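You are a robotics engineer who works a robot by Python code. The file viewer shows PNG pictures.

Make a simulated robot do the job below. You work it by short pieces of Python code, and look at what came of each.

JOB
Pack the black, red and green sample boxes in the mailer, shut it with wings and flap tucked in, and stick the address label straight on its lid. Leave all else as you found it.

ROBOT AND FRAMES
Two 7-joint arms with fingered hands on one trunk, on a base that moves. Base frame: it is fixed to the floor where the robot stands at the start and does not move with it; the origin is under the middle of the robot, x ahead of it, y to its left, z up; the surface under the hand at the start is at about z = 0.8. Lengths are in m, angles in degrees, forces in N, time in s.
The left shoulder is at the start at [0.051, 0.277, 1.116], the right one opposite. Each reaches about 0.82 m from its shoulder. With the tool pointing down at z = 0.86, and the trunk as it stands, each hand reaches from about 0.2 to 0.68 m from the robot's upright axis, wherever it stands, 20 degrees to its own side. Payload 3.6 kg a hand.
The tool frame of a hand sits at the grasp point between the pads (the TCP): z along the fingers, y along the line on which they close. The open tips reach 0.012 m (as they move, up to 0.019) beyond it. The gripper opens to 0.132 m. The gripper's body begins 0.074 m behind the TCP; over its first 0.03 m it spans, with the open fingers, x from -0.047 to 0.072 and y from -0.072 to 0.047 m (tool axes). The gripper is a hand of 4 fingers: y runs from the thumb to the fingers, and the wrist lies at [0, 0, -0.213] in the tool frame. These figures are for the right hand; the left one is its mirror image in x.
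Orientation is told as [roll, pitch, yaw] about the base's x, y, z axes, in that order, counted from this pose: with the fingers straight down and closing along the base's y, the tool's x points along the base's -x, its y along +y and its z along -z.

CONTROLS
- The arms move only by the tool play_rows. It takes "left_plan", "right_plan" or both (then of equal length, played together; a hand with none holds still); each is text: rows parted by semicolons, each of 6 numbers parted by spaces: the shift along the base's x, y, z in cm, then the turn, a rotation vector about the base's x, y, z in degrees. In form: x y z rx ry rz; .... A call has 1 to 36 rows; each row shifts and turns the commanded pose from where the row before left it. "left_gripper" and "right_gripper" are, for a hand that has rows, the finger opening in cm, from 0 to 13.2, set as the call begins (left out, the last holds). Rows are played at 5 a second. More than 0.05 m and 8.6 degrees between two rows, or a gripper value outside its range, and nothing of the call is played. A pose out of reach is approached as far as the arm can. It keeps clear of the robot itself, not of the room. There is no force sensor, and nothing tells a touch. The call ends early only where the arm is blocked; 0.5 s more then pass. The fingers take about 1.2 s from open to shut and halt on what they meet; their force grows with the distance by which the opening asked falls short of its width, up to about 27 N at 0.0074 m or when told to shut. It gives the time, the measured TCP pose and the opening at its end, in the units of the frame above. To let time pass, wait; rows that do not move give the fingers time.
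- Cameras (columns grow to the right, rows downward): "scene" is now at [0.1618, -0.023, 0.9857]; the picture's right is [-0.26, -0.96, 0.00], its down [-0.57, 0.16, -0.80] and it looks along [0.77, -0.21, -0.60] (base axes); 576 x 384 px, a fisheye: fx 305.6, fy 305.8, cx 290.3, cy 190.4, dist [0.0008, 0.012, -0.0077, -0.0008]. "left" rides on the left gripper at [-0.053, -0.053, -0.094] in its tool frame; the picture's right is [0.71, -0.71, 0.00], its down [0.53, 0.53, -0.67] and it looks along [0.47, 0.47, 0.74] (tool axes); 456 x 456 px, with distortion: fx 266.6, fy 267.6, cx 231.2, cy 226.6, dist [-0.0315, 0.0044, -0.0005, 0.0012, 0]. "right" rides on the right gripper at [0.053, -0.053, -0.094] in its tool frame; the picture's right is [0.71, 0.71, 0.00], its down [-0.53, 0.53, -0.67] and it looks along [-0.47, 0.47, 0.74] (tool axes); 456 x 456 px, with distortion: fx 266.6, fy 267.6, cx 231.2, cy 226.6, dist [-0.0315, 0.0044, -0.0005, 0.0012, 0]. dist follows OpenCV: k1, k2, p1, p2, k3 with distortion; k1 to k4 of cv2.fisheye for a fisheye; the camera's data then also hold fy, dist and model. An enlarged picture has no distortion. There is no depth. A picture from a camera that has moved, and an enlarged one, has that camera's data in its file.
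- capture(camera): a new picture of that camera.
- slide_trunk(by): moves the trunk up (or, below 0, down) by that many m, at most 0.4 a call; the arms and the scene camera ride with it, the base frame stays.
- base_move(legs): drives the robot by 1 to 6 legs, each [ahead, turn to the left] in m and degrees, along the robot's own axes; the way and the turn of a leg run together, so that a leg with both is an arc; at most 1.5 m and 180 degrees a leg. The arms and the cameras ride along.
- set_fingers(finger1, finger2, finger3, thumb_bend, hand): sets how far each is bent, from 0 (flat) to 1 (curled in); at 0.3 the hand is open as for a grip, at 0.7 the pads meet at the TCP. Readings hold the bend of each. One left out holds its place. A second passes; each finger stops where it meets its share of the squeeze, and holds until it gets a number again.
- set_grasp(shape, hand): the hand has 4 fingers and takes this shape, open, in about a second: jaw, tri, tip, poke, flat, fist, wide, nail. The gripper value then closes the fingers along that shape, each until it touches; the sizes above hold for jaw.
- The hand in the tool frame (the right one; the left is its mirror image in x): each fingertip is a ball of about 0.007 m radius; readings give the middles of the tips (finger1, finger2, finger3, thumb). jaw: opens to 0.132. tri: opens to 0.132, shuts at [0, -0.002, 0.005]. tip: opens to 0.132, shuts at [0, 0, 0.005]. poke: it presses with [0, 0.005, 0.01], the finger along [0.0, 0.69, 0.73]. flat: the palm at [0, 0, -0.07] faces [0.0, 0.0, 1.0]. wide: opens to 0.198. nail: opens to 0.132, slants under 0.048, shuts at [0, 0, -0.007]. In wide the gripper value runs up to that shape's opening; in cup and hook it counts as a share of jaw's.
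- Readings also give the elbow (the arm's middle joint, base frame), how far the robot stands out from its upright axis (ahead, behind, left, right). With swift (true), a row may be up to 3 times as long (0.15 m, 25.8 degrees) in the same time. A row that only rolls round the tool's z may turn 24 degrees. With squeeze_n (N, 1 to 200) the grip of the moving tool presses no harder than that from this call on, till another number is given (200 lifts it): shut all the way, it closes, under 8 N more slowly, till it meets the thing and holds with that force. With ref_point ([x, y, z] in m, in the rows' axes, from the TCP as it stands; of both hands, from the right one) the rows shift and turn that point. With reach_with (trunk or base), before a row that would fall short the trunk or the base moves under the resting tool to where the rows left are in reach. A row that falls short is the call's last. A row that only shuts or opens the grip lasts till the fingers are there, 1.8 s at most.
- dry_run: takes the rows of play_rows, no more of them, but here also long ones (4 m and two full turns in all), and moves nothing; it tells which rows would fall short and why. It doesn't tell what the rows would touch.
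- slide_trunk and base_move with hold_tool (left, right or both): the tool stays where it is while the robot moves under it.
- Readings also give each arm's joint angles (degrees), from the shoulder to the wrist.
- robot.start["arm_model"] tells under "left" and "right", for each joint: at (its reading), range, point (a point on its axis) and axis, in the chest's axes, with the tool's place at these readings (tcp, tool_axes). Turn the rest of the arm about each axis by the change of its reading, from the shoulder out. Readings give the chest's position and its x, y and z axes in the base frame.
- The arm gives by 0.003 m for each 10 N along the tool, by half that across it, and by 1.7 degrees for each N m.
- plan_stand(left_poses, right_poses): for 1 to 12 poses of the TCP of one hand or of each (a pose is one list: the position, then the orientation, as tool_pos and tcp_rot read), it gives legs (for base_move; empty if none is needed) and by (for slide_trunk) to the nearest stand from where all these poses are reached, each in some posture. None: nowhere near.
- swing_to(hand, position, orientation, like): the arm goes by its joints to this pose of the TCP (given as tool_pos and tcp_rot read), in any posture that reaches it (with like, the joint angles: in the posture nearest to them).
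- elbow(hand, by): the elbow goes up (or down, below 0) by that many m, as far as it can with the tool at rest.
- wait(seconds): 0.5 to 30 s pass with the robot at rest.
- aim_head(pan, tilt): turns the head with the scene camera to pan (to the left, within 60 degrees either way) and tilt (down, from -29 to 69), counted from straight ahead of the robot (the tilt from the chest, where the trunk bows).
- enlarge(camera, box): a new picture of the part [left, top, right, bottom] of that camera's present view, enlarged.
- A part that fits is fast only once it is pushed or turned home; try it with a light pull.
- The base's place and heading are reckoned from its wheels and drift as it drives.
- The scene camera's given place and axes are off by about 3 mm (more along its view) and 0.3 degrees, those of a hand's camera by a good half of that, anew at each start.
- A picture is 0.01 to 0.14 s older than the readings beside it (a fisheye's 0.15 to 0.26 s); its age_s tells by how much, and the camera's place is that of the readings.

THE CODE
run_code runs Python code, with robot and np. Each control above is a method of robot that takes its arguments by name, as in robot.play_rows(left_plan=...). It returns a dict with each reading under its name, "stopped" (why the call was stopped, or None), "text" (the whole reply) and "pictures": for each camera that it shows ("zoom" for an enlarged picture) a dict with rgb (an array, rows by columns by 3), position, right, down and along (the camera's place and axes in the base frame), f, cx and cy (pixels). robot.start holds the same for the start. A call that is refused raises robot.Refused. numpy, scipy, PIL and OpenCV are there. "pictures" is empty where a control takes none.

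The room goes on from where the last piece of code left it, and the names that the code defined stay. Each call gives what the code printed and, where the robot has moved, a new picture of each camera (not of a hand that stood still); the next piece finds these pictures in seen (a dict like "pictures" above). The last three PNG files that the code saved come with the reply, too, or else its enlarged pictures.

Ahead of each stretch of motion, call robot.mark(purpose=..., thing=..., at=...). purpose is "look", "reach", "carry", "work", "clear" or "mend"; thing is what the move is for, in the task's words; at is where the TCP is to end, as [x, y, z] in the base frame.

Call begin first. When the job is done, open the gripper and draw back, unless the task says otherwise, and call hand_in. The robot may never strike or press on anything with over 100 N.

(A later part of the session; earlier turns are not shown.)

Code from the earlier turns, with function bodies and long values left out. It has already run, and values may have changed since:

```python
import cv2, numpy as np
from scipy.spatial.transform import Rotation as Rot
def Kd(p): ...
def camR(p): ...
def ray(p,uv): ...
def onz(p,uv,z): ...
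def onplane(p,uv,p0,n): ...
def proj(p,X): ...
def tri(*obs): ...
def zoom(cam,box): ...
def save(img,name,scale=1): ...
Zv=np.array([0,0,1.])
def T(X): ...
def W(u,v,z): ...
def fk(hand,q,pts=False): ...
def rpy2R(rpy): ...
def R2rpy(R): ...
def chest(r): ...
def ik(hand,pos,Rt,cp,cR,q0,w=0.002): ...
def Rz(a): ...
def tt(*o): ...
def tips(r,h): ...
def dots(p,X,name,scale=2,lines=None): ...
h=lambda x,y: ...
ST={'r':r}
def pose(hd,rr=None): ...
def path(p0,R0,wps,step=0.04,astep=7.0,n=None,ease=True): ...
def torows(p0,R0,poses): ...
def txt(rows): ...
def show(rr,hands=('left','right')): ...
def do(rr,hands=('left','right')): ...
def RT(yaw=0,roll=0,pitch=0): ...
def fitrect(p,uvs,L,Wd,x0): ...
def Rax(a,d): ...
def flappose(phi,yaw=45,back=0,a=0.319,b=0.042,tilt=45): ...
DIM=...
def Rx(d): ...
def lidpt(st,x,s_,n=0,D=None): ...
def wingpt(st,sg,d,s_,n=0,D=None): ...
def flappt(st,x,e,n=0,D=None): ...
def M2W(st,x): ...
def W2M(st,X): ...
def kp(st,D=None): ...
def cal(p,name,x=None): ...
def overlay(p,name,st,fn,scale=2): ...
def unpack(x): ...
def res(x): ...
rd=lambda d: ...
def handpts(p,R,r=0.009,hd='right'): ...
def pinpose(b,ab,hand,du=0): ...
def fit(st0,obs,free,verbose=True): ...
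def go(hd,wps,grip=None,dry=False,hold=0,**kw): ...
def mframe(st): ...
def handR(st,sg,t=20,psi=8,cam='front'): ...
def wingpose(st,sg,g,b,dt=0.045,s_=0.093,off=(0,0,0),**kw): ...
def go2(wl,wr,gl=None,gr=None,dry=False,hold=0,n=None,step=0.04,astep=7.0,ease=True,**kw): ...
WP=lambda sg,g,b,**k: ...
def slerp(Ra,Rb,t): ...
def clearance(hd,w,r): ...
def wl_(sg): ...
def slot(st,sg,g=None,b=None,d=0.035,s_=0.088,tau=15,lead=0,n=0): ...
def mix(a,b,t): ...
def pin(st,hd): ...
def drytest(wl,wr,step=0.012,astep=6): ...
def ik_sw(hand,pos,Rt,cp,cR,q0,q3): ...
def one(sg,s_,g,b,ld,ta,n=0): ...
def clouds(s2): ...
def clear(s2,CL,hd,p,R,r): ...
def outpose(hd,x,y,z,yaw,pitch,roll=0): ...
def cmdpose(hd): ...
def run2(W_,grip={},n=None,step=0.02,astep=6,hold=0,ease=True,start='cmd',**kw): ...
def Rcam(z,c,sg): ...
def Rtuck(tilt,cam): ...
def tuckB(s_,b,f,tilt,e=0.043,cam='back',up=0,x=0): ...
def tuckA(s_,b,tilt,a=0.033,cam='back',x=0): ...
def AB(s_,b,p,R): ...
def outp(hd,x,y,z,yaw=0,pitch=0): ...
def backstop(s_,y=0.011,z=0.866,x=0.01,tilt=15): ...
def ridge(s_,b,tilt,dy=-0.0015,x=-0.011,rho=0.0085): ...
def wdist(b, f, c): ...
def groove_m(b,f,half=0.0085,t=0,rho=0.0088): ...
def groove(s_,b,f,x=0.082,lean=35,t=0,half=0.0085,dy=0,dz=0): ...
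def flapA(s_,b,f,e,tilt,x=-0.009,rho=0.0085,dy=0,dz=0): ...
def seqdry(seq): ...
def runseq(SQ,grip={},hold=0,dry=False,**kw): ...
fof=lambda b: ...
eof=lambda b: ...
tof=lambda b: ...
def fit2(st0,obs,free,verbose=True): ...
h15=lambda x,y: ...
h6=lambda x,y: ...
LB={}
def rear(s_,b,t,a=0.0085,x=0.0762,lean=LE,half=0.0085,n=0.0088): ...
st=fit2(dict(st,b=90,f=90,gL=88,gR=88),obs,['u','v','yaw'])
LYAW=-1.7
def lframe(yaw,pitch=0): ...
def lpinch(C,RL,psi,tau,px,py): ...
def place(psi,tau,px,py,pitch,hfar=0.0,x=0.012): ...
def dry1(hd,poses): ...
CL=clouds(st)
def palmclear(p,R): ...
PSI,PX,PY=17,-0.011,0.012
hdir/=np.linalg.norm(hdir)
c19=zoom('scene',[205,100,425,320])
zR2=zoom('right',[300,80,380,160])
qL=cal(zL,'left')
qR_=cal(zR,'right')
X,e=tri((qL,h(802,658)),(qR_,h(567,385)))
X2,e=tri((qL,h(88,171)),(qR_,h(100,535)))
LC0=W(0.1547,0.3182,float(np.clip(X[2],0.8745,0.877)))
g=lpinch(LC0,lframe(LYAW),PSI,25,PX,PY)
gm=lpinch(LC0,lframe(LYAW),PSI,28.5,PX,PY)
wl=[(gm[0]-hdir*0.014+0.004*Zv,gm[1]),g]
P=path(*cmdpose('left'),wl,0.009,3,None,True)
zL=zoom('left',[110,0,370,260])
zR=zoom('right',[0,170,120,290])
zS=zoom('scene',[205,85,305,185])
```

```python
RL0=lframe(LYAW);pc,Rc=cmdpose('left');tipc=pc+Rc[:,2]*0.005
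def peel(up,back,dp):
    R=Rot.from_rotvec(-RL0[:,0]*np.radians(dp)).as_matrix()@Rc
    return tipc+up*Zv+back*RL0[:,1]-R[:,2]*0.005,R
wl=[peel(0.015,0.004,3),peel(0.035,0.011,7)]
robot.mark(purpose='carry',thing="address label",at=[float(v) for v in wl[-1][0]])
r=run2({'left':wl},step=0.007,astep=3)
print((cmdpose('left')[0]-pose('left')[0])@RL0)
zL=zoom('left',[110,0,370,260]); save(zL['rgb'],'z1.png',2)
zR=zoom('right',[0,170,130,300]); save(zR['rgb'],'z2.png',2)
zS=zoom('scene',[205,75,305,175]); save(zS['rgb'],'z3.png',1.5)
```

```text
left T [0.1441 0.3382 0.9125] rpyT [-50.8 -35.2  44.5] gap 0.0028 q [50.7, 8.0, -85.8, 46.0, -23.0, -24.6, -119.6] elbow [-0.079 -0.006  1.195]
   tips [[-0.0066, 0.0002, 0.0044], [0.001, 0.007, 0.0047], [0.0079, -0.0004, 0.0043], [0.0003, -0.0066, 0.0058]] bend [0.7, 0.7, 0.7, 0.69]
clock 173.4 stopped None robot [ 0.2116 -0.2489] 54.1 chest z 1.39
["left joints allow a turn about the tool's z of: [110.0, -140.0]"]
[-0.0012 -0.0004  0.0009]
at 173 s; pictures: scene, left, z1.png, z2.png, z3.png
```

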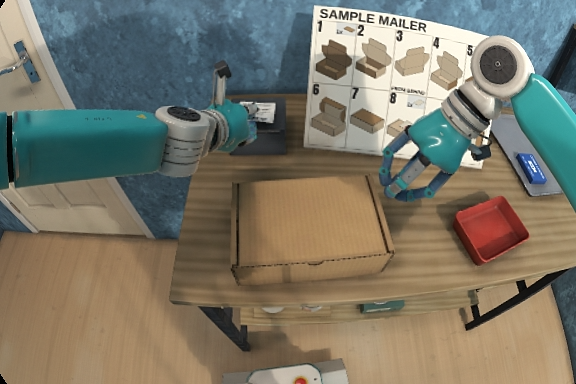

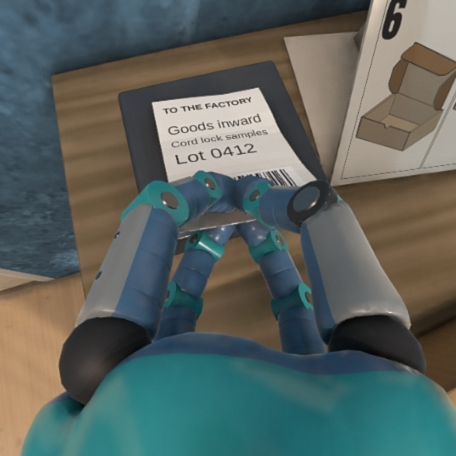

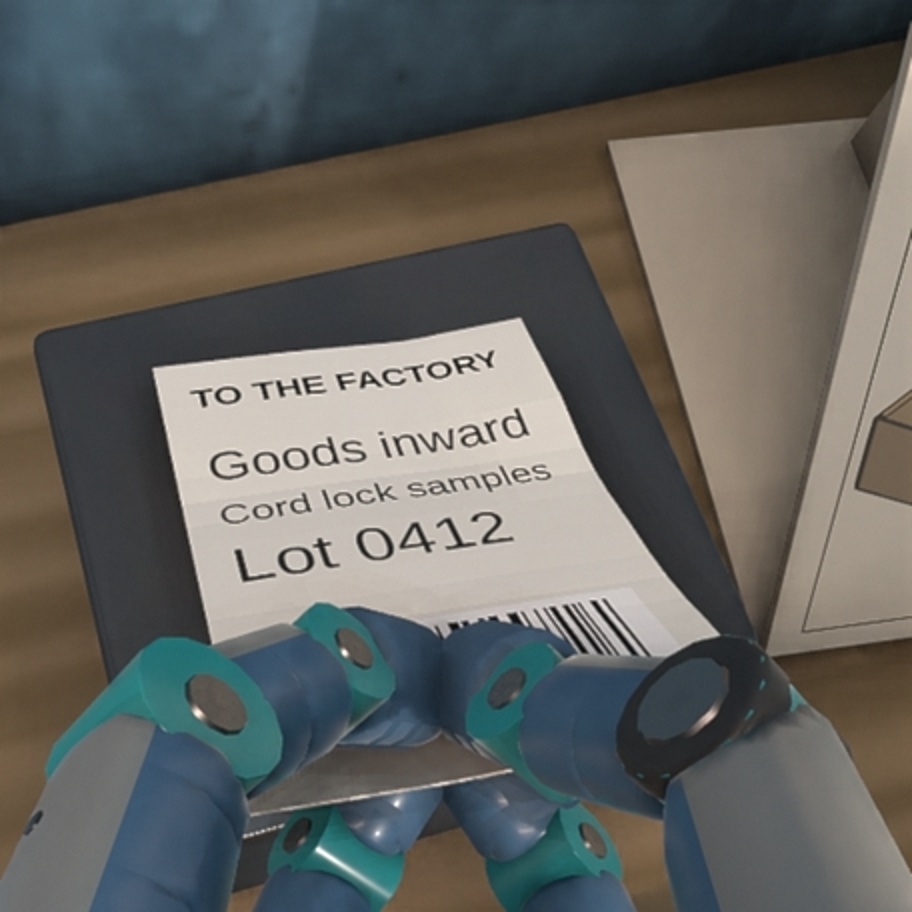

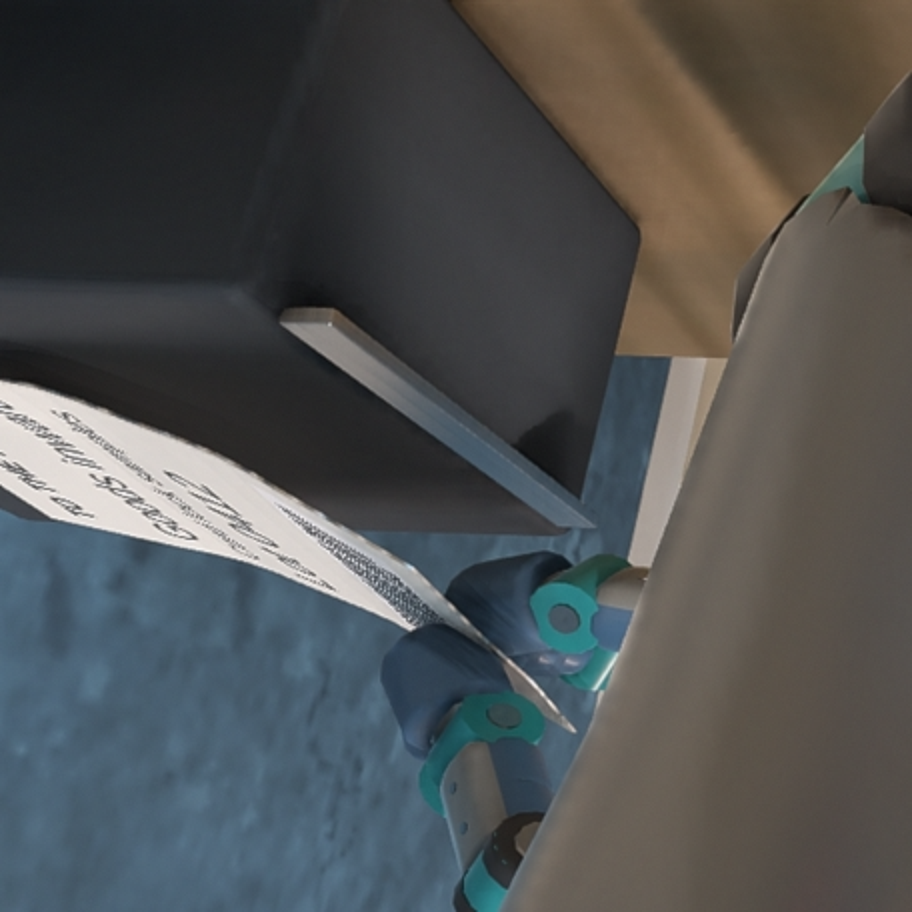

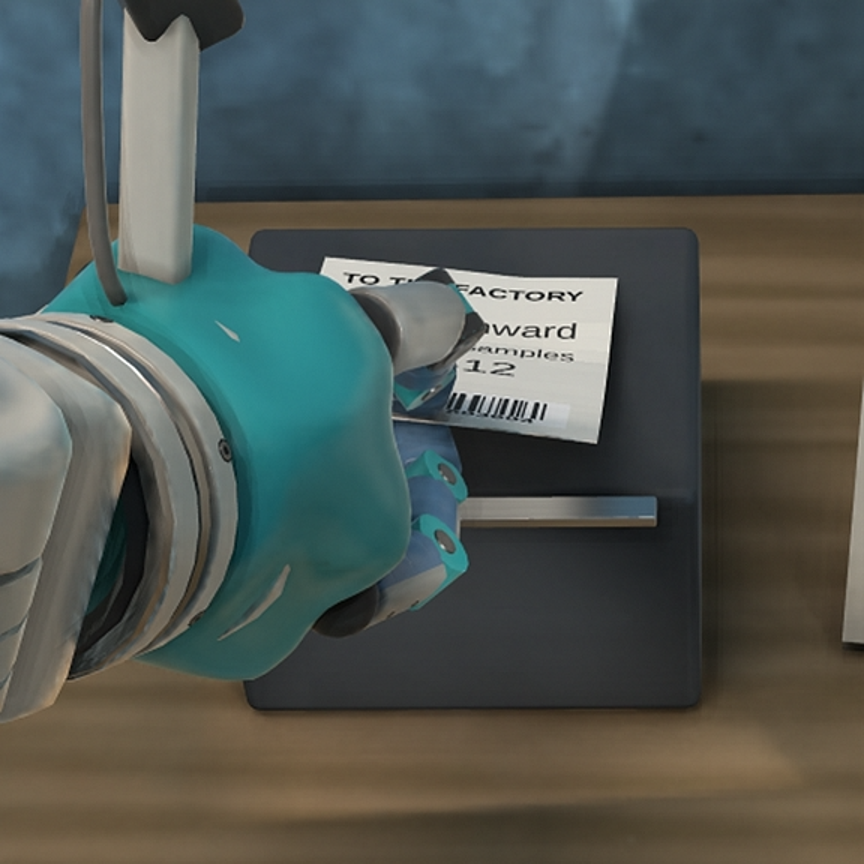

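```python
wl=[peel(0.06,0.012,4),peel(0.085,0.0,-4)]
robot.mark(purpose='carry',thing="address label",at=[float(v) for v in wl[-1][0]])
r=run2({'left':wl},step=0.011,astep=4)
zL=zoom('left',[90,0,390,300]); save(zL['rgb'],'z1.png',2)
zR=zoom('right',[0,190,150,340]); save(zR['rgb'],'z2.png',2)
zS=zoom('scene',[205,55,305,155]); save(zS['rgb'],'z3.png',1.5)
```

```text
left T [0.1439 0.3278 0.9616] rpyT [-60.5 -42.5  50.8] gap 0.0029 q [48.5, 14.5, -84.2, 62.0, -34.5, -36.9, -117.4] elbow [-0.118 -0.012  1.193]
   tips [[-0.0066, 0.0002, 0.0044], [0.001, 0.007, 0.0047], [0.0075, 0.0005, 0.0042], [0.0003, -0.0066, 0.0058]] bend [0.7, 0.7, 0.7, 0.69]
clock 175.3 stopped None robot [ 0.2116 -0.2489] 54.1 chest z 1.39
["left joints allow a turn about the tool's z of: [100.0, -160.0]"]
at 175 s; pictures: scene, left, z1.png, z2.png, z3.png
```

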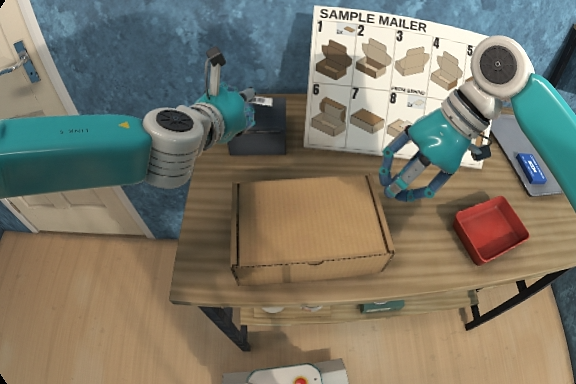

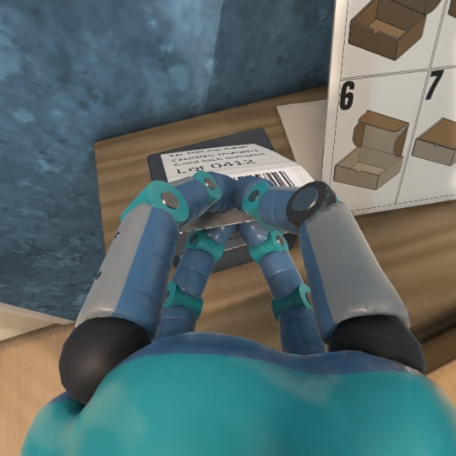

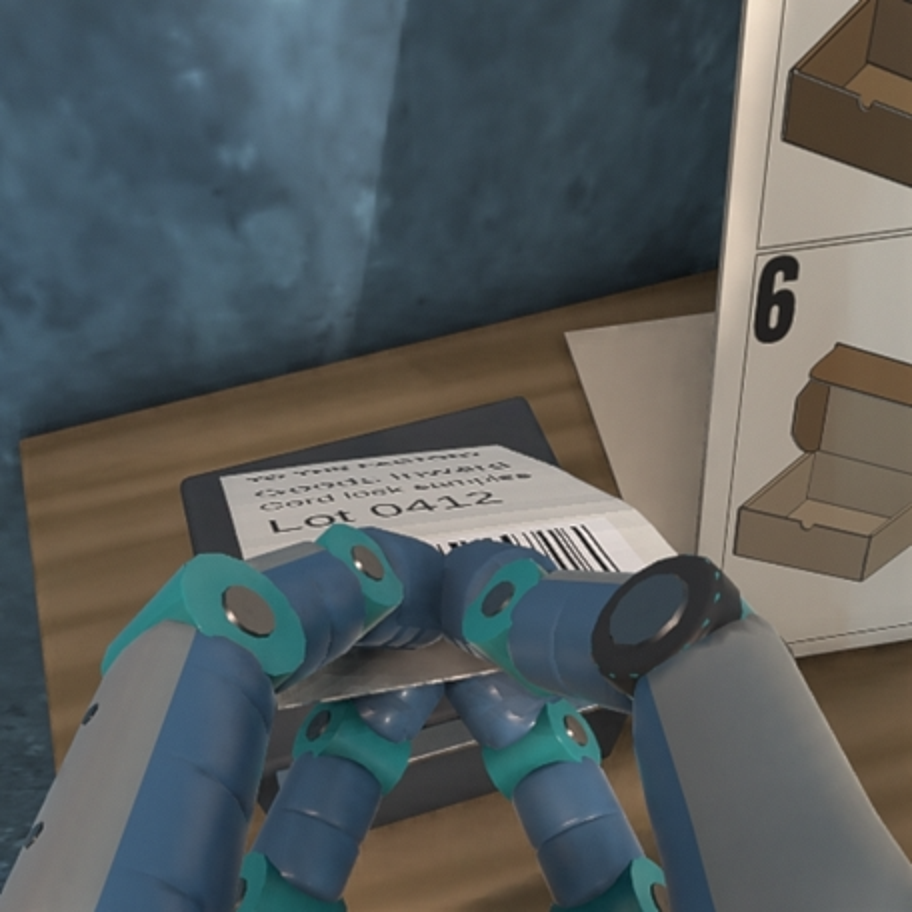

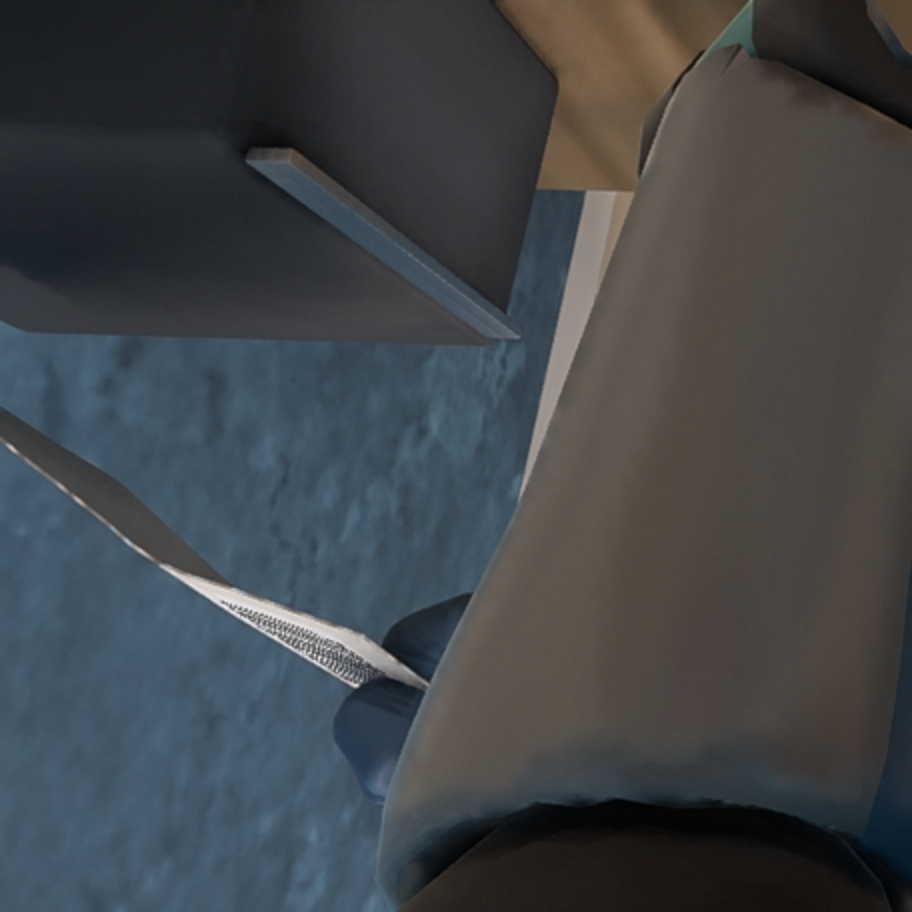

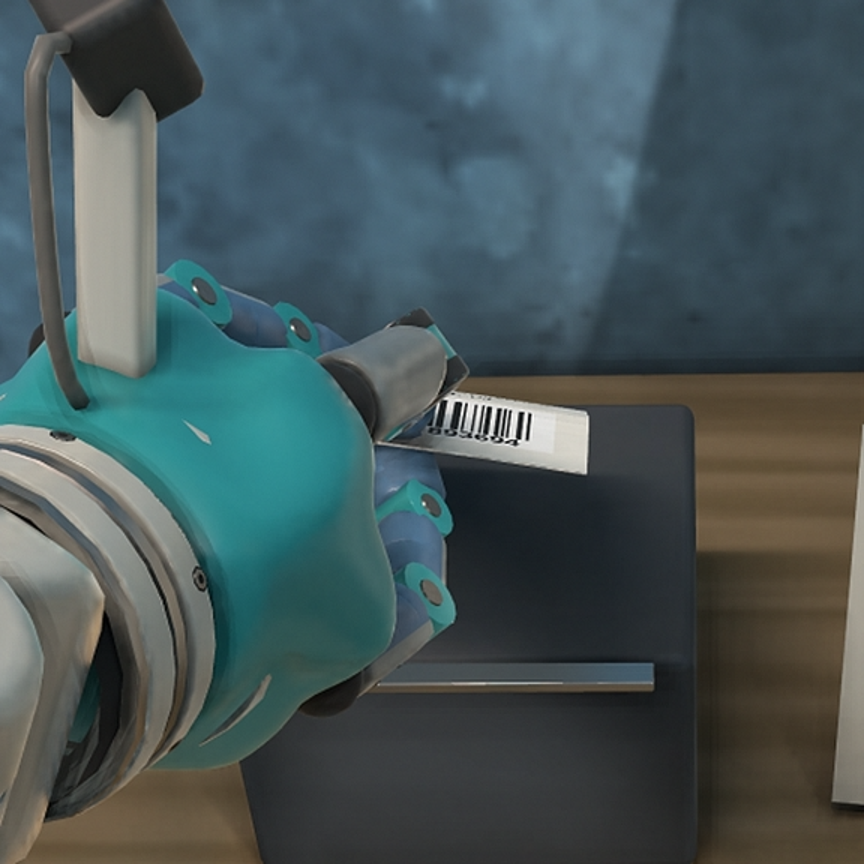

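```python
obs=[(c19,'scene',[('BL',h(164,430)),('BR',h(820,387)),('FL',h(148,836)),('FR',h(950,771)),('FbL',h(187,924)),('FbR',h(881,866))])]
st=fit2(st,obs,['u','v','yaw']);o,Rm=mframe(st);Xm,Ym=Rm[:,0],Rm[:,1];CL=clouds(dict(st,b=91))
ZL=DIM['H']-0.0005   # lid top near its middle (mailer frame)
def lay(xc,yp,hp,pitch,dyaw=0,roll=0):
    # pinch point at label-centre x=xc, y=yp, hp above lid
    RL=lframe(st['yaw']+dyaw,pitch)@Rot.from_rotvec([0,np.radians(roll),0]).as_matrix()
    P=M2W(st,[xc-0.0093,yp,ZL+hp]);return lpinch(P,RL,PSI,0,0,0)
hov=lay(0.012,-0.112,0.075,13)
pc,Rc=cmdpose('left')
wl=[(W(0.168,0.215,0.965),slerp(Rc,hov[1],0.5)),hov]
print(dry1('left',wl+[lay(0.012,-0.112,0.03,22)]))
robot.mark(purpose='carry',thing="address label",at=[float(v) for v in hov[0]])
r=run2({'left':wl},step=0.02,astep=4)
pR=robot.capture(camera='right')['pictures']['right']; pL=robot.capture(camera='left')['pictures']['left']
zL=zoom('left',[90,30,390,330]); save(zL['rgb'],'z1.png',2)
zR=zoom('right',[90,130,390,430]); save(zR['rgb'],'z2.png',2)
zS=zoom('scene',[235,140,405,310]); save(zS['rgb'],'z3.png',2)
```

```text
{'u': 0.2398, 'v': 0.2225, 'yaw': 2.5319, 'b': 90.0, 'f': 90.0, 'gL': 88.0, 'gR': 88.0, 'dz': 0.0021} [-0.9  0.1  1.3 -0.3 -1.1 -0.4  0.5 -0.5 -0.7  0.3  1.   0. ]
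['every row is in reach']
left T [0.2474 0.1063 0.9534] rpyT [-73.2 -39.7  64. ] gap 0.004 q [26.3, 4.8, -92.9, 80.1, -56.1, -70.0, -118.1] elbow [-0.076 -0.117  1.104]
   tips [[-0.0066, 0.0002, 0.0044], [0.001, 0.007, 0.0047], [0.0075, 0.0005, 0.0042], [0.0006, -0.0065, 0.0035]] bend [0.7, 0.7, 0.7, 0.69]
clock 178.6 stopped None robot [ 0.2116 -0.2489] 54.1 chest z 1.39
["left joints allow a turn about the tool's z of: [80.0, -300.0]"]
at 179 s; pictures: scene, left, z1.png, z2.png, z3.png
```

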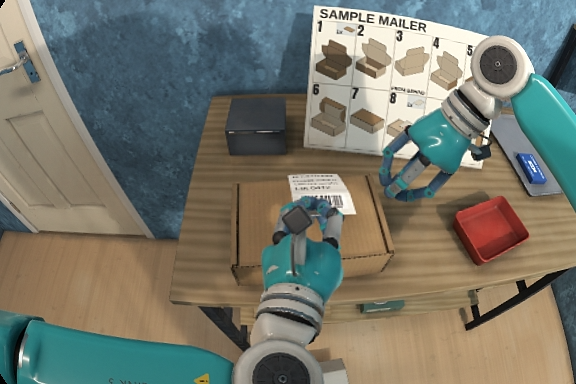

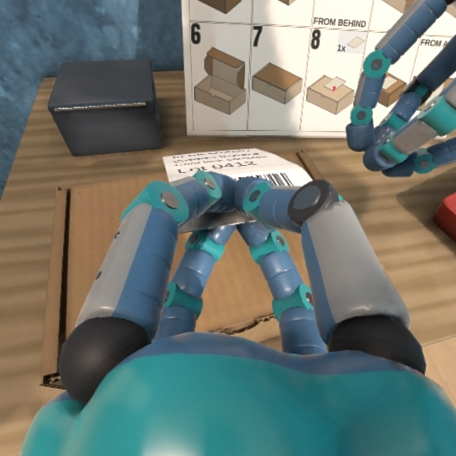

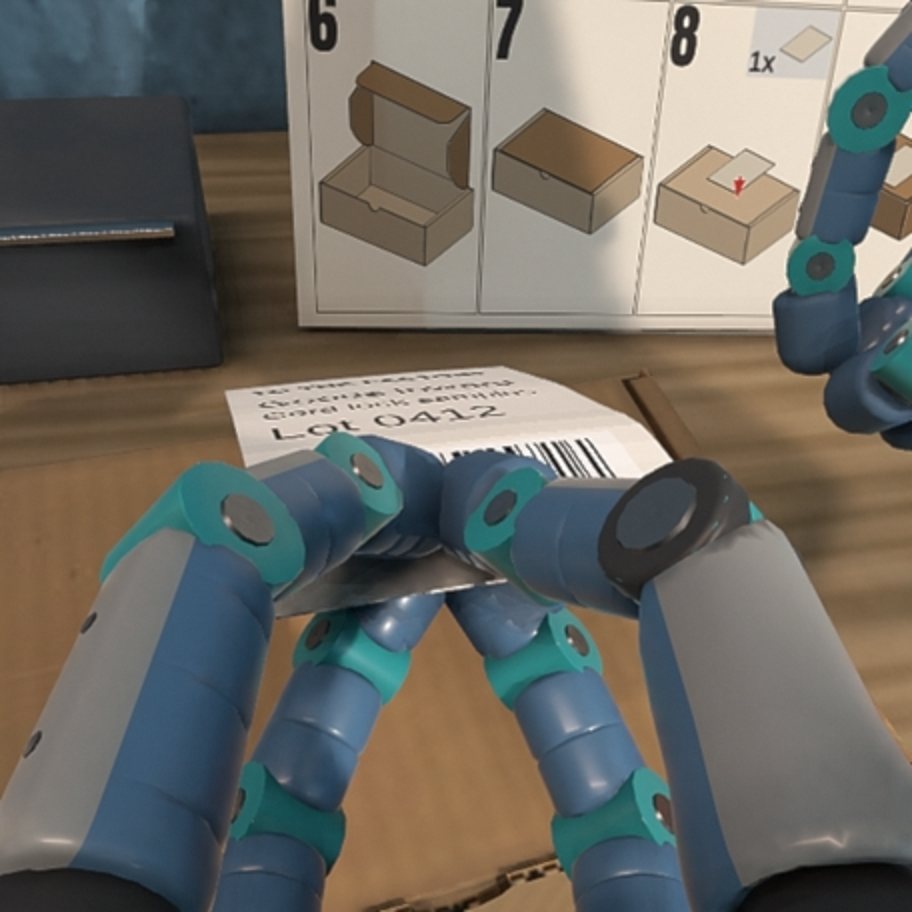

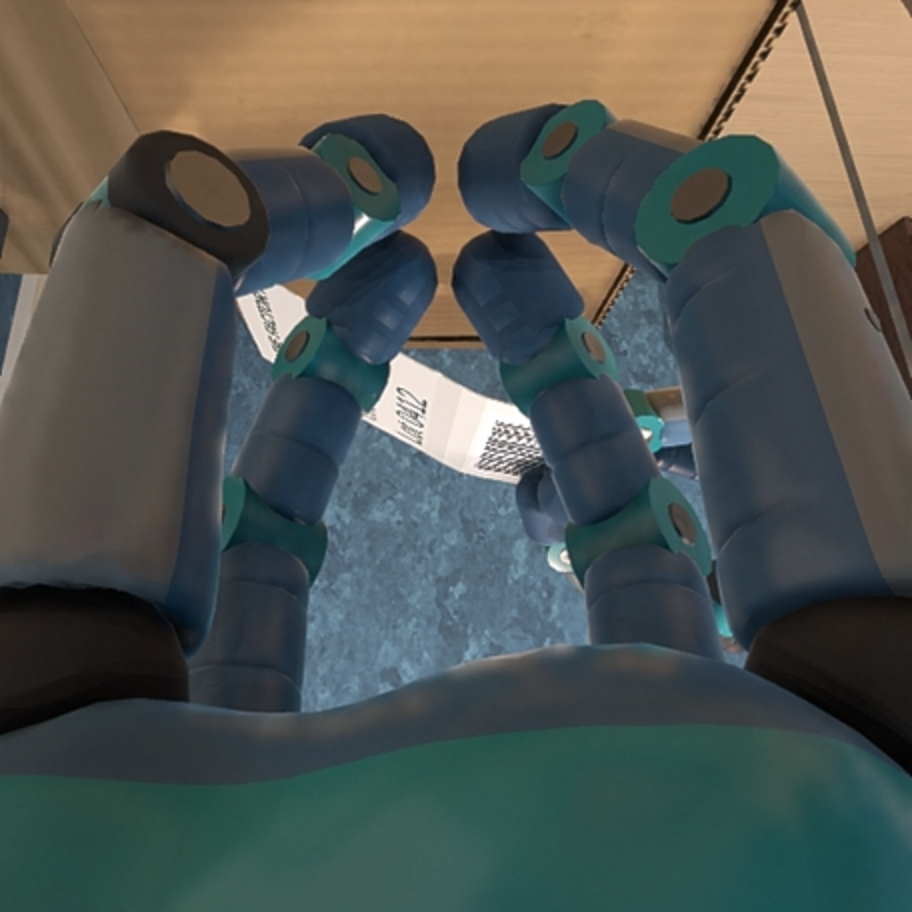

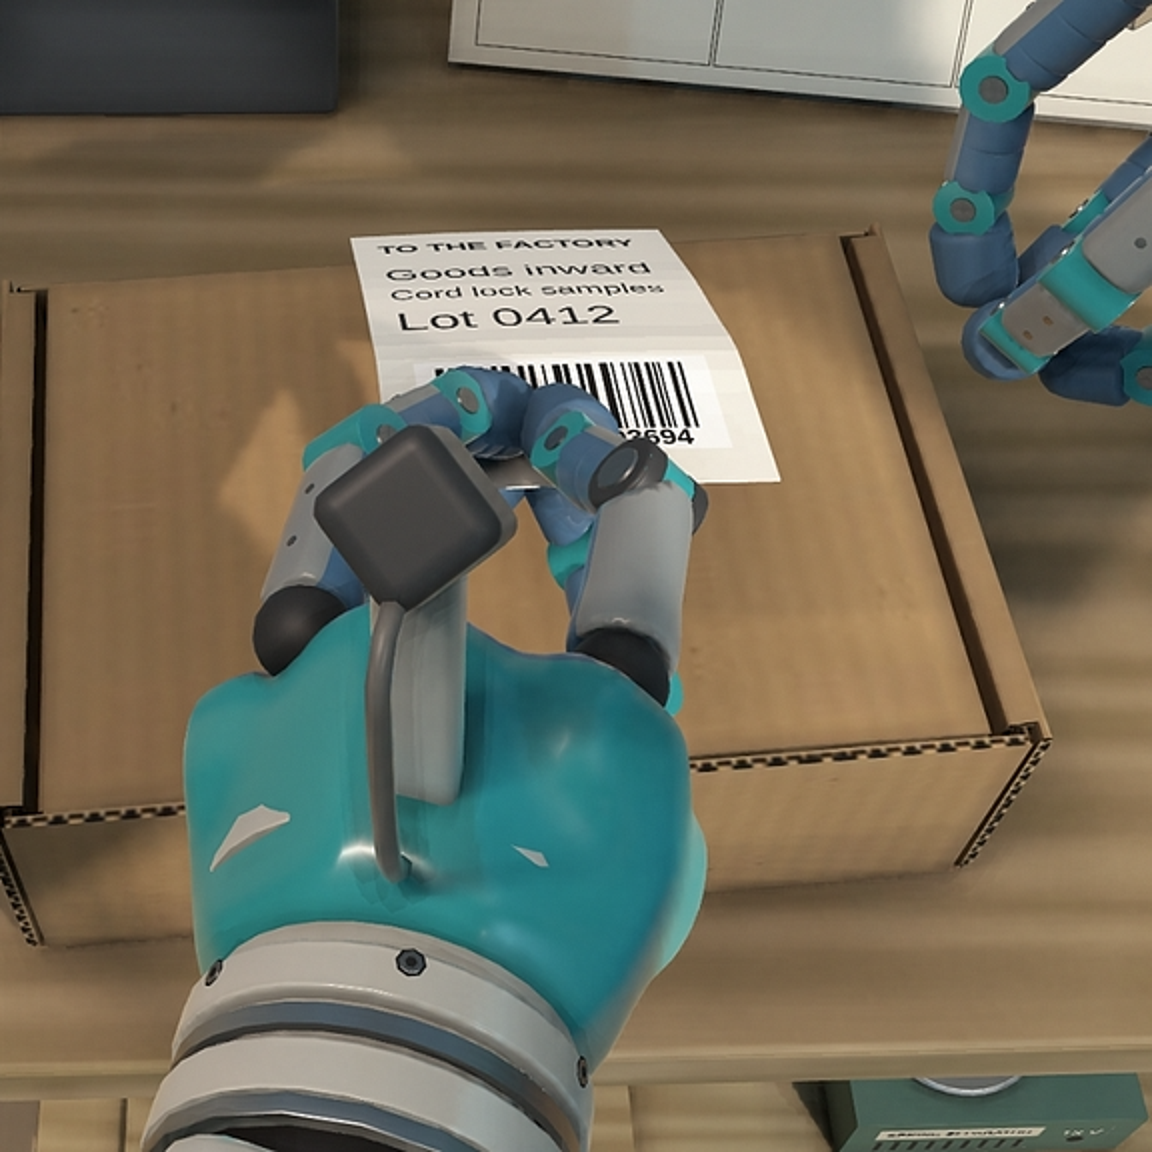

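```python
qS=cal(zS,'scene');qL=cal(zL,'left');qR_=cal(zR,'right')
for k,ob in dict(BL=[(qS,h(350,238)),(qL,h(224,391))],BL3=[(qS,h(350,238)),(qL,h(224,391)),(qR_,h(268,362))],BR=[(qS,h(659,230)),(qL,h(502,366))],
   kR=[(qS,h(738,348)),(qL,h(641,424))],kR3=[(qS,h(738,348)),(qL,h(641,424)),(qR_,h(484,397))],
   L=[(qS,h(400,329)),(qL,h(276,440))],two=[(qS,h(619,323)),(qL,h(506,414))],bc=[(qS,h(684,362)),(qL,h(587,438))]).items():
    X,e=tri(*ob);print(k,W2M(st,X).round(4),e, (proj(qR_,X)[0]*2+.5).round(0))
for z_ in (0.94,0.945,0.95,0.955): print('FR',z_,W2M(st,onz(qS,h(780,481),z_+0.0021)).round(4),W2M(st,onz(qS,h(510,488),z_+0.0021)).round(4))
print([W2M(st,t).round(4) for t in tips(ST['r'],'left')],ZL)
z2_=zoom('right',[150,205,290,300]); save(z2_['rgb'],'z2.png',2)
```

```text
BL [-0.0242 -0.006   0.8945] [1.5, 1.5] [220. 312.]
BL3 [-0.0251 -0.0232  0.9116] [2.5, 2.6, 0.4] [267. 361.]
BR [ 0.0504 -0.0225  0.9062] [2.4, 2.4] [216. 248.]
kR [ 0.0486 -0.0905  0.947 ] [2.4, 2.4] [493. 413.]
kR3 [ 0.0502 -0.0881  0.944 ] [2.5, 2.3, 0.3] [484. 398.]
L [-0.0169 -0.0594  0.9245] [1.7, 1.7] [374. 393.]
two [ 0.0277 -0.0755  0.9395] [2.1, 2.1] [427. 404.]
bc [ 0.037  -0.0922  0.9468] [1.8, 1.8] [496. 423.]
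FR 0.94 [ 0.0518 -0.1161  0.94  ] [-0.002  -0.1131  0.94  ]
FR 0.945 [ 0.0502 -0.1193  0.945 ] [-0.0027 -0.1163  0.945 ]
FR 0.95 [ 0.0486 -0.1224  0.95  ] [-0.0035 -0.1196  0.95  ]
FR 0.955 [ 0.047  -0.1256  0.955 ] [-0.0042 -0.1228  0.955 ]
[array([-0.0008, -0.1098,  0.9544]), array([-0.0002, -0.1121,  0.9444]), array([ 0.0084, -0.1152,  0.9452]), array([ 0.0083, -0.1136,  0.9549])] 0.8768101344063095
at 179 s; pictures: z2.png
```

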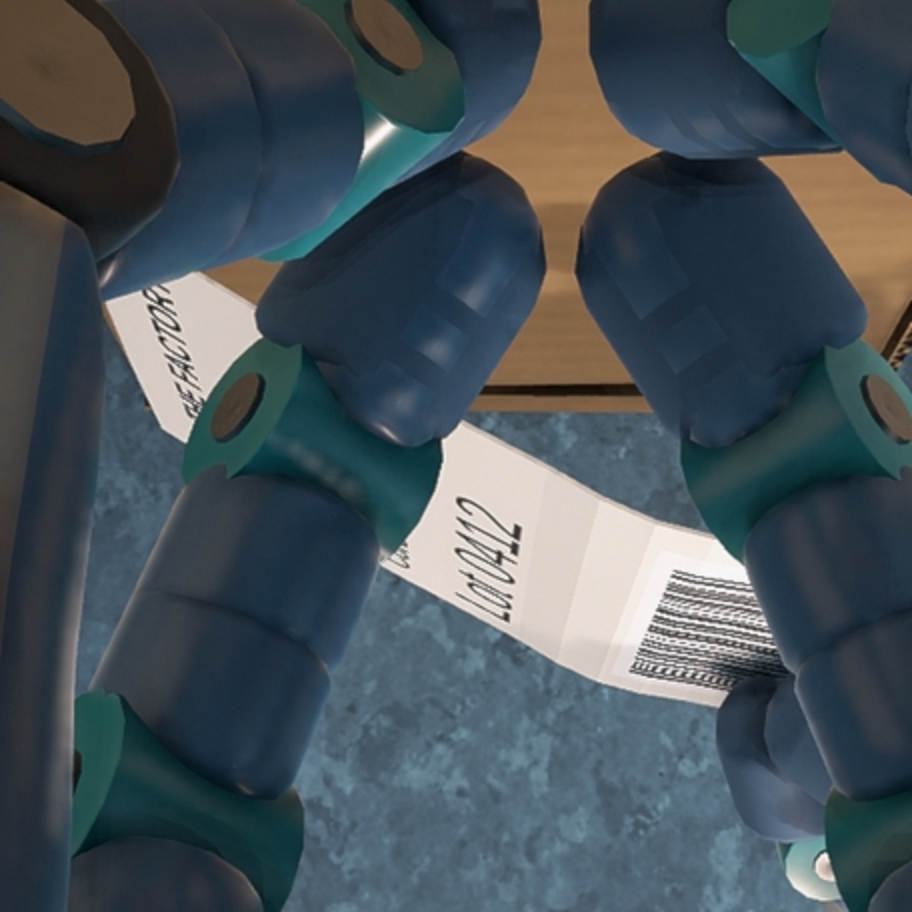

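```python
XC=0.016
for yp,hp,pt in((-0.103,0.042,13),(-0.106,0.032,18),(-0.108,0.026,24),(-0.109,0.022,28),(-0.110,0.019,32),(-0.111,0.017,36)):
    q=lay(XC,yp,hp,pt,0.7,-2.0);print(yp,hp,pt,clear(st,CL,'left',*q,0.007),clear(st,CL,'left',*q,0.014)['lid'],palmclear(*q))
def press(x,y,n,lean=10,t=0,r=0.012):
    # centre of the tip square over (x,y), lowest tips' centres n above the lid top
    al=np.radians(lean);Rt=Rx(t);z=Rm@Rt@[-np.sin(al),0,-np.cos(al)];c=Rm@Rt@[np.cos(al),0,-np.sin(al)]
    half=r/2**.5
    return M2W(st,[x,y,ZL+n+half*(abs(np.sin(al))+abs(np.sin(np.radians(t))))])-z*0.0053,Rcam(z,c,1)
SL=[lay(XC,*a,0.7,-2.0) for a in((-0.106,0.062,13),(-0.103,0.048,13),(-0.104,0.038,15),(-0.106,0.031,19),(-0.108,0.026,24),(-0.109,0.023,28))]
print(seqdry([(SL[-1],press(XC+0.03,-0.035,0.04,15,-8)),(SL[-1],press(XC,-0.03,0.007,15,-8))]))
```

```text
-0.103 0.042 13 {'flap': np.float64(11.5), 'lid': np.float64(11.5), 'rim': np.float64(9.6), 'wing': np.float64(65.7)} 10.0 29.6
-0.106 0.032 18 {'flap': np.float64(5.9), 'lid': np.float64(5.9), 'rim': np.float64(2.9), 'wing': np.float64(64.9)} 4.6 30.1
-0.108 0.026 24 {'flap': np.float64(5.0), 'lid': np.float64(5.0), 'rim': np.float64(1.8), 'wing': np.float64(65.3)} 3.3 32.8
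-0.109 0.022 28 {'flap': np.float64(3.9), 'lid': np.float64(3.9), 'rim': np.float64(1.0), 'wing': np.float64(65.6)} 1.7 34.0
-0.11 0.019 32 {'flap': np.float64(3.5), 'lid': np.float64(3.5), 'rim': np.float64(0.9), 'wing': np.float64(66.1)} 0.9 35.6
-0.111 0.017 36 {'flap': np.float64(3.7), 'lid': np.float64(3.7), 'rim': np.float64(1.6), 'wing': np.float64(66.7)} 0.4 37.5
['every row is in reach']
at 179 s; pictures: scene
```

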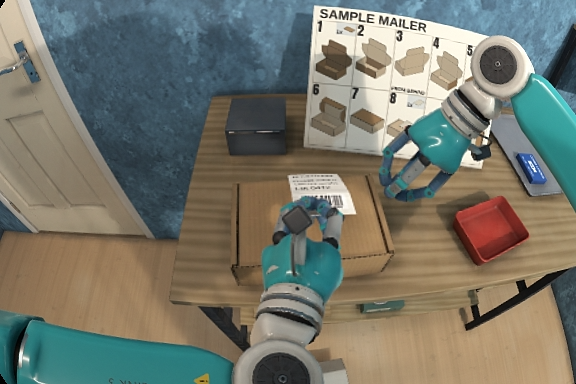

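```python
SL=[lay(XC+dx,*a,0.7,-2.0) for dx,a in((-0.002,(-0.110,0.068,13)),(0,(-0.106,0.057,13)),(0,(-0.1035,0.048,13)),(0,(-0.103,0.042,14)),(0,(-0.104,0.037,18)),(0,(-0.1055,0.033,23)),(0,(-0.107,0.030,26)),(0,(-0.1073,0.029,27)))]
print([clear(st,CL,'left',*q,0.007)['rim'] for q in SL])
hovR=press(XC+0.035,-0.032,0.036,15,-8)
SR=path(*cmdpose('right'),[hovR],0.02,6,len(SL),True)
robot.mark(purpose='carry',thing="address label",at=[float(v) for v in SL[-1][0]])
r=runseq({'left':SL,'right':SR})
pR=robot.capture(camera='right')['pictures']['right']; pL=robot.capture(camera='left')['pictures']['left']
zL=zoom('left',[90,30,390,330]); save(zL['rgb'],'z1.png',2)
zR=zoom('right',[130,90,430,390]); save(zR['rgb'],'z2.png',2)
zS=zoom('scene',[235,140,405,310]); save(zS['rgb'],'z3.png',2)
```

```text
[np.float64(35.5), np.float64(24.5), np.float64(15.5), np.float64(10.2), np.float64(7.9), np.float64(7.5), np.float64(7.0), np.float64(6.9)]
left T [0.2506 0.1119 0.9092] rpyT [-60.2 -31.   58. ] gap 0.004 q [25.3, 3.1, -88.6, 76.1, -44.3, -62.8, -118.4] elbow [-0.07  -0.124  1.109]
   tips [[-0.0066, 0.0002, 0.0044], [0.001, 0.007, 0.0047], [0.0075, 0.0005, 0.0042], [0.0006, -0.0065, 0.0035]] bend [0.7, 0.7, 0.7, 0.69]
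right T [0.2922 0.1936 0.922 ] rpyT [16.3 -4.9 45.9] gap 0.0105 q [27.1, 9.2, -22.2, 75.0, 36.1, -94.3, -102.4] elbow [ 0.493 -0.024  1.129]
   tips [[0.0125, 0.0005, 0.0051], [-0.0004, 0.0111, 0.0052], [-0.0106, 0.0006, 0.0053], [0.0004, -0.0124, 0.0061]] bend [0.67, 0.67, 0.67, 0.67]
clock 180.7 stopped None robot [ 0.2116 -0.2489] 54.1 chest z 1.39
["left joints allow a turn about the tool's z of: [90.0, -170.0]", "right joints allow a turn about the tool's z of: [100.0, -80.0]"]
at 181 s; pictures: scene, right, left, z1.png, z2.png, z3.png
```

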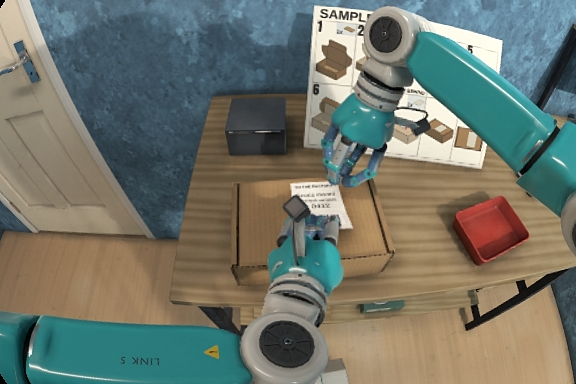

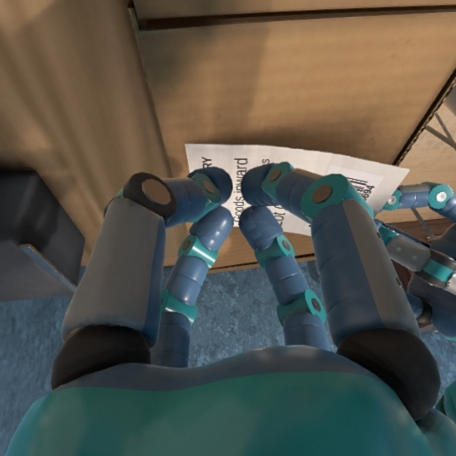

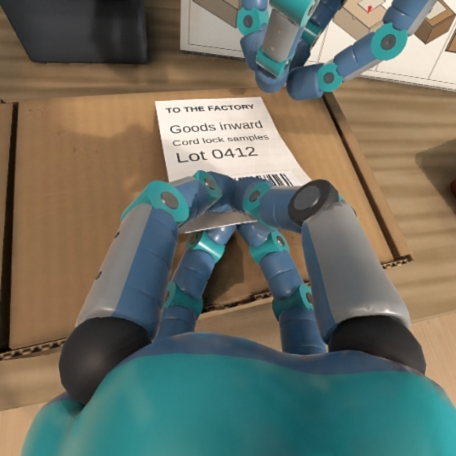

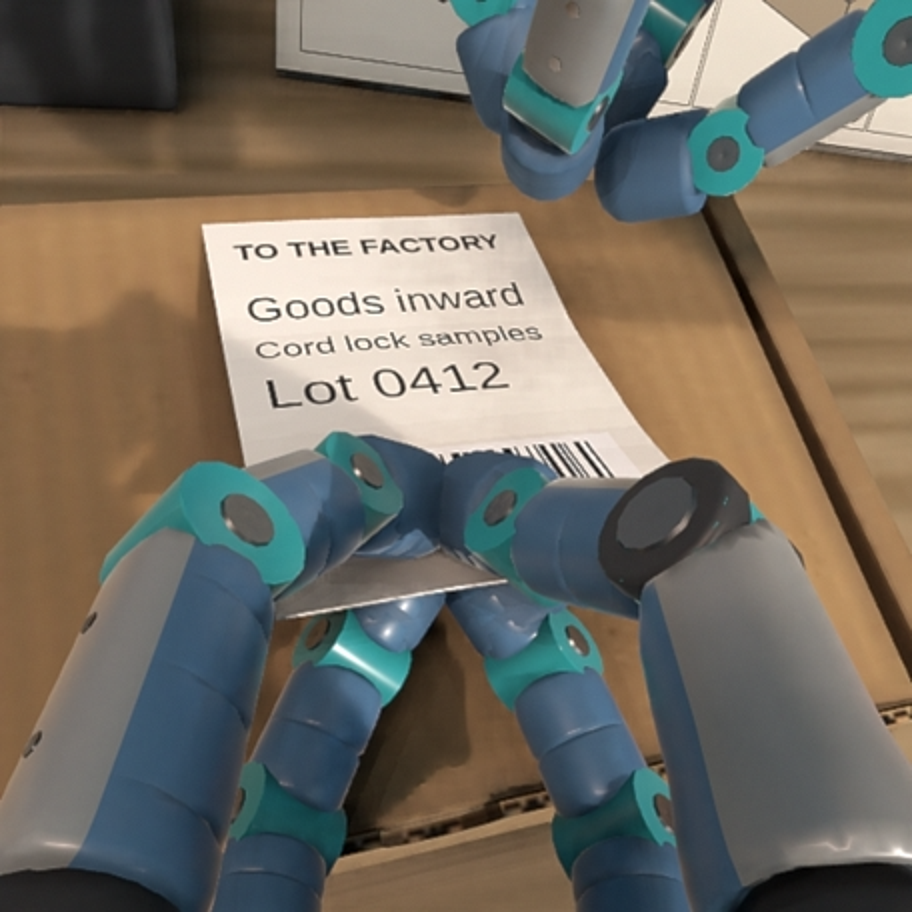

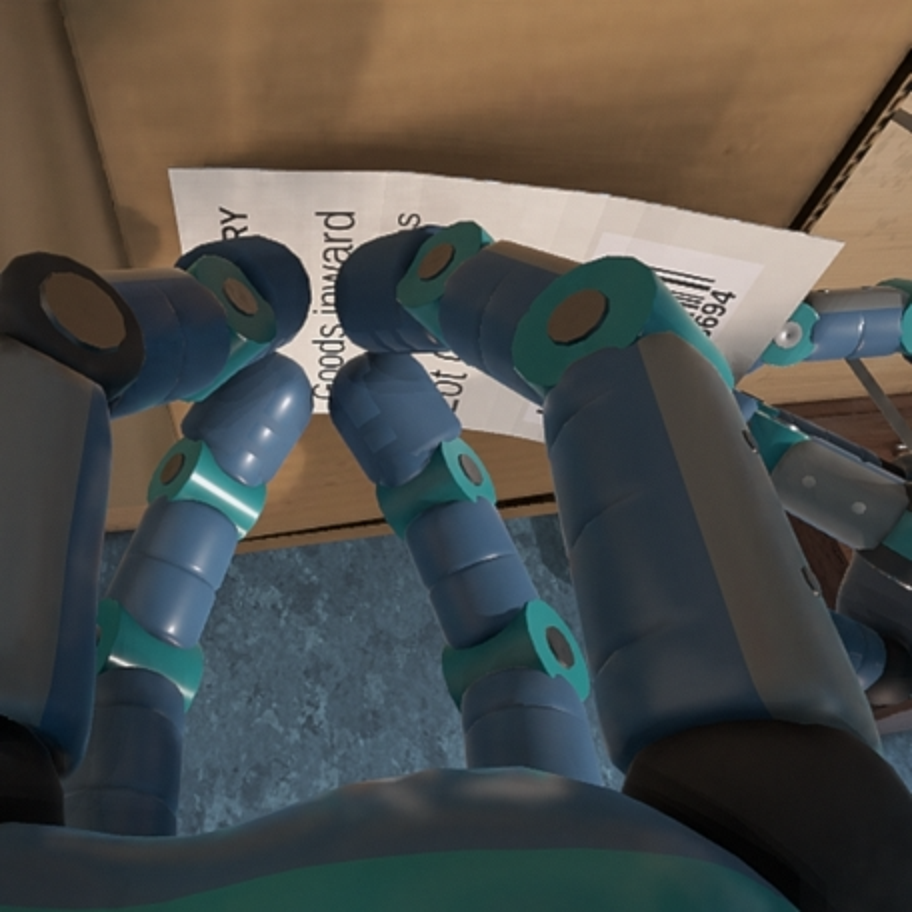

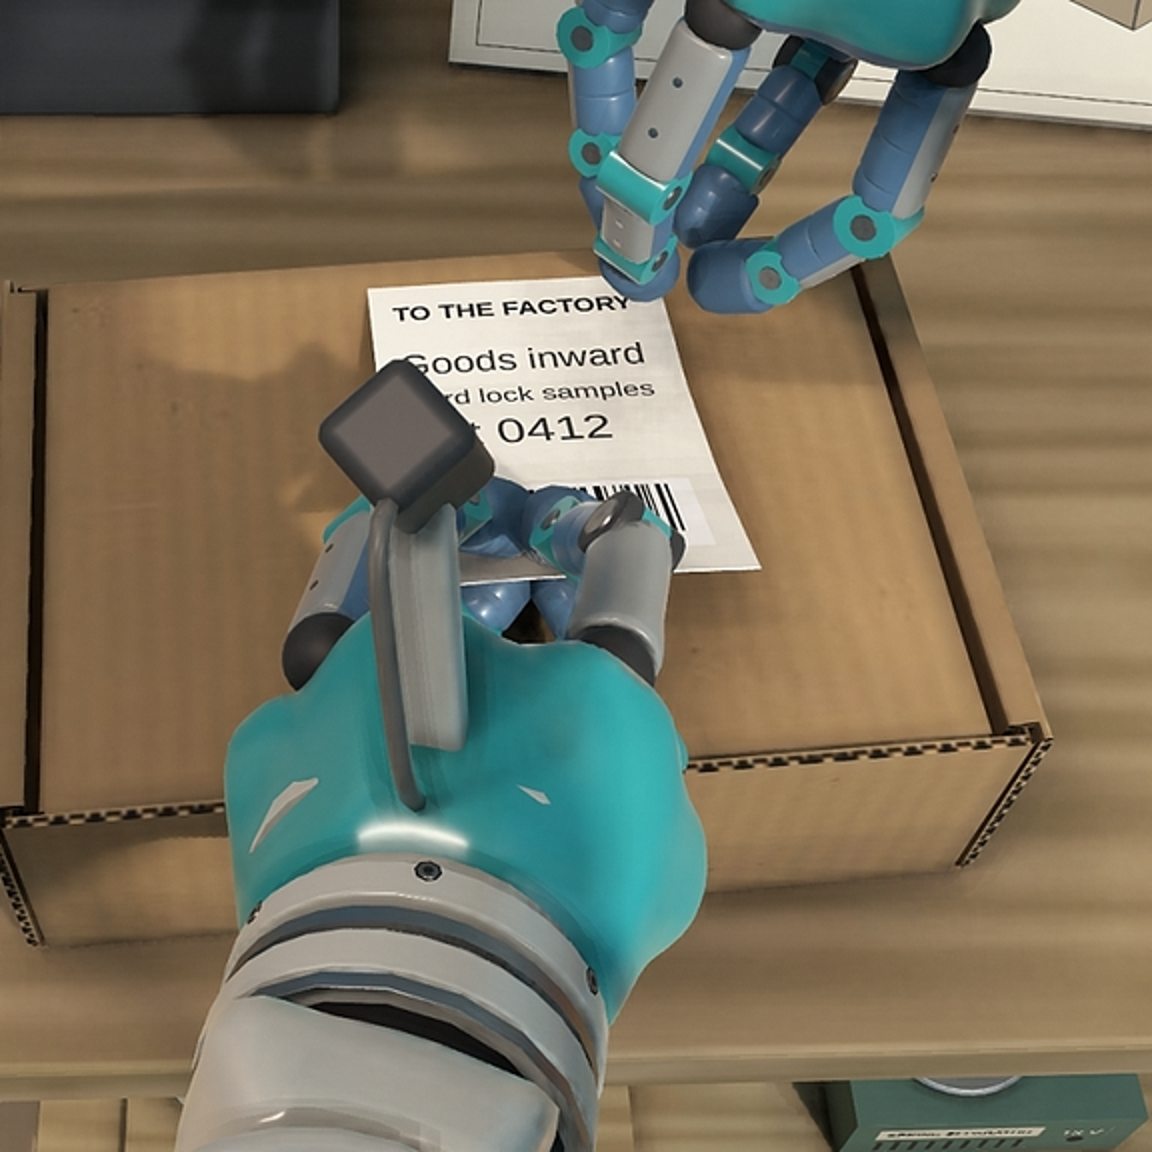

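```python
qS=cal(zS,'scene');qL=cal(zL,'left');qR_=cal(zR,'right')
zl=ZL+0.0021+0.001
for k,ob in dict(BR=[(qL,h(518,212)),(qR_,h(169,168))],FR=[(qS,h(761,570)),(qR_,h(844,242))],BL=[(qS,h(367,289)),(qL,h(202,224))],Y=[(qS,h(629,296)),(qL,h(496,235)),(qR_,h(220,208))]).items():
    X,e=tri(*ob);print(k,W2M(st,X).round(4),e)
for nm,q,pts in(('R',qR_,[(169,168),(290,170),(410,172)]),('Rhinge',qR_,[(60,20),(118,200),(160,400)]),('Redge',qR_,[(169,168),(182,250)]),('L',qL,[(202,224),(518,212),(360,218),(5,207),(480,185)]),('S',qS,[(367,289),(600,277),(60,289),(580,253)])):
    print(nm,[W2M(st,onz(q,h(*p),zl)).round(4)[:2] for p in pts])
```

```text
BR [ 0.0559 -0.0128  0.878 ] [0.6, 0.6]
FR [ 0.0537 -0.1199  0.9099] [1.7, 1.7]
BL [-0.0193  0.0014  0.8646] [1.4, 1.4]
Y [ 0.0463 -0.0204  0.8794] [2.0, 1.9, 0.2]
R [array([ 0.0552, -0.0123]), array([ 0.0525, -0.0335]), array([ 0.0497, -0.0558])]
Rhinge [array([ 0.0828, -0.0005]), array([ 0.0491, -0.0024]), array([-0.0149, -0.0006])]
Redge [array([ 0.0552, -0.0123]), array([ 0.0353, -0.0121])]
L [array([-0.0184, -0.0124]), array([ 0.0561, -0.0132]), array([ 0.0171, -0.0128]), array([-0.0582, -0.0051]), array([ 0.0489, -0.004 ])]
S [array([-0.0216, -0.0096]), array([ 0.0388, -0.0108]), array([-0.1004, -0.0028]), array([ 0.0349, -0.0023])]
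at 181 s; pictures: none, as the robot has not moved
```

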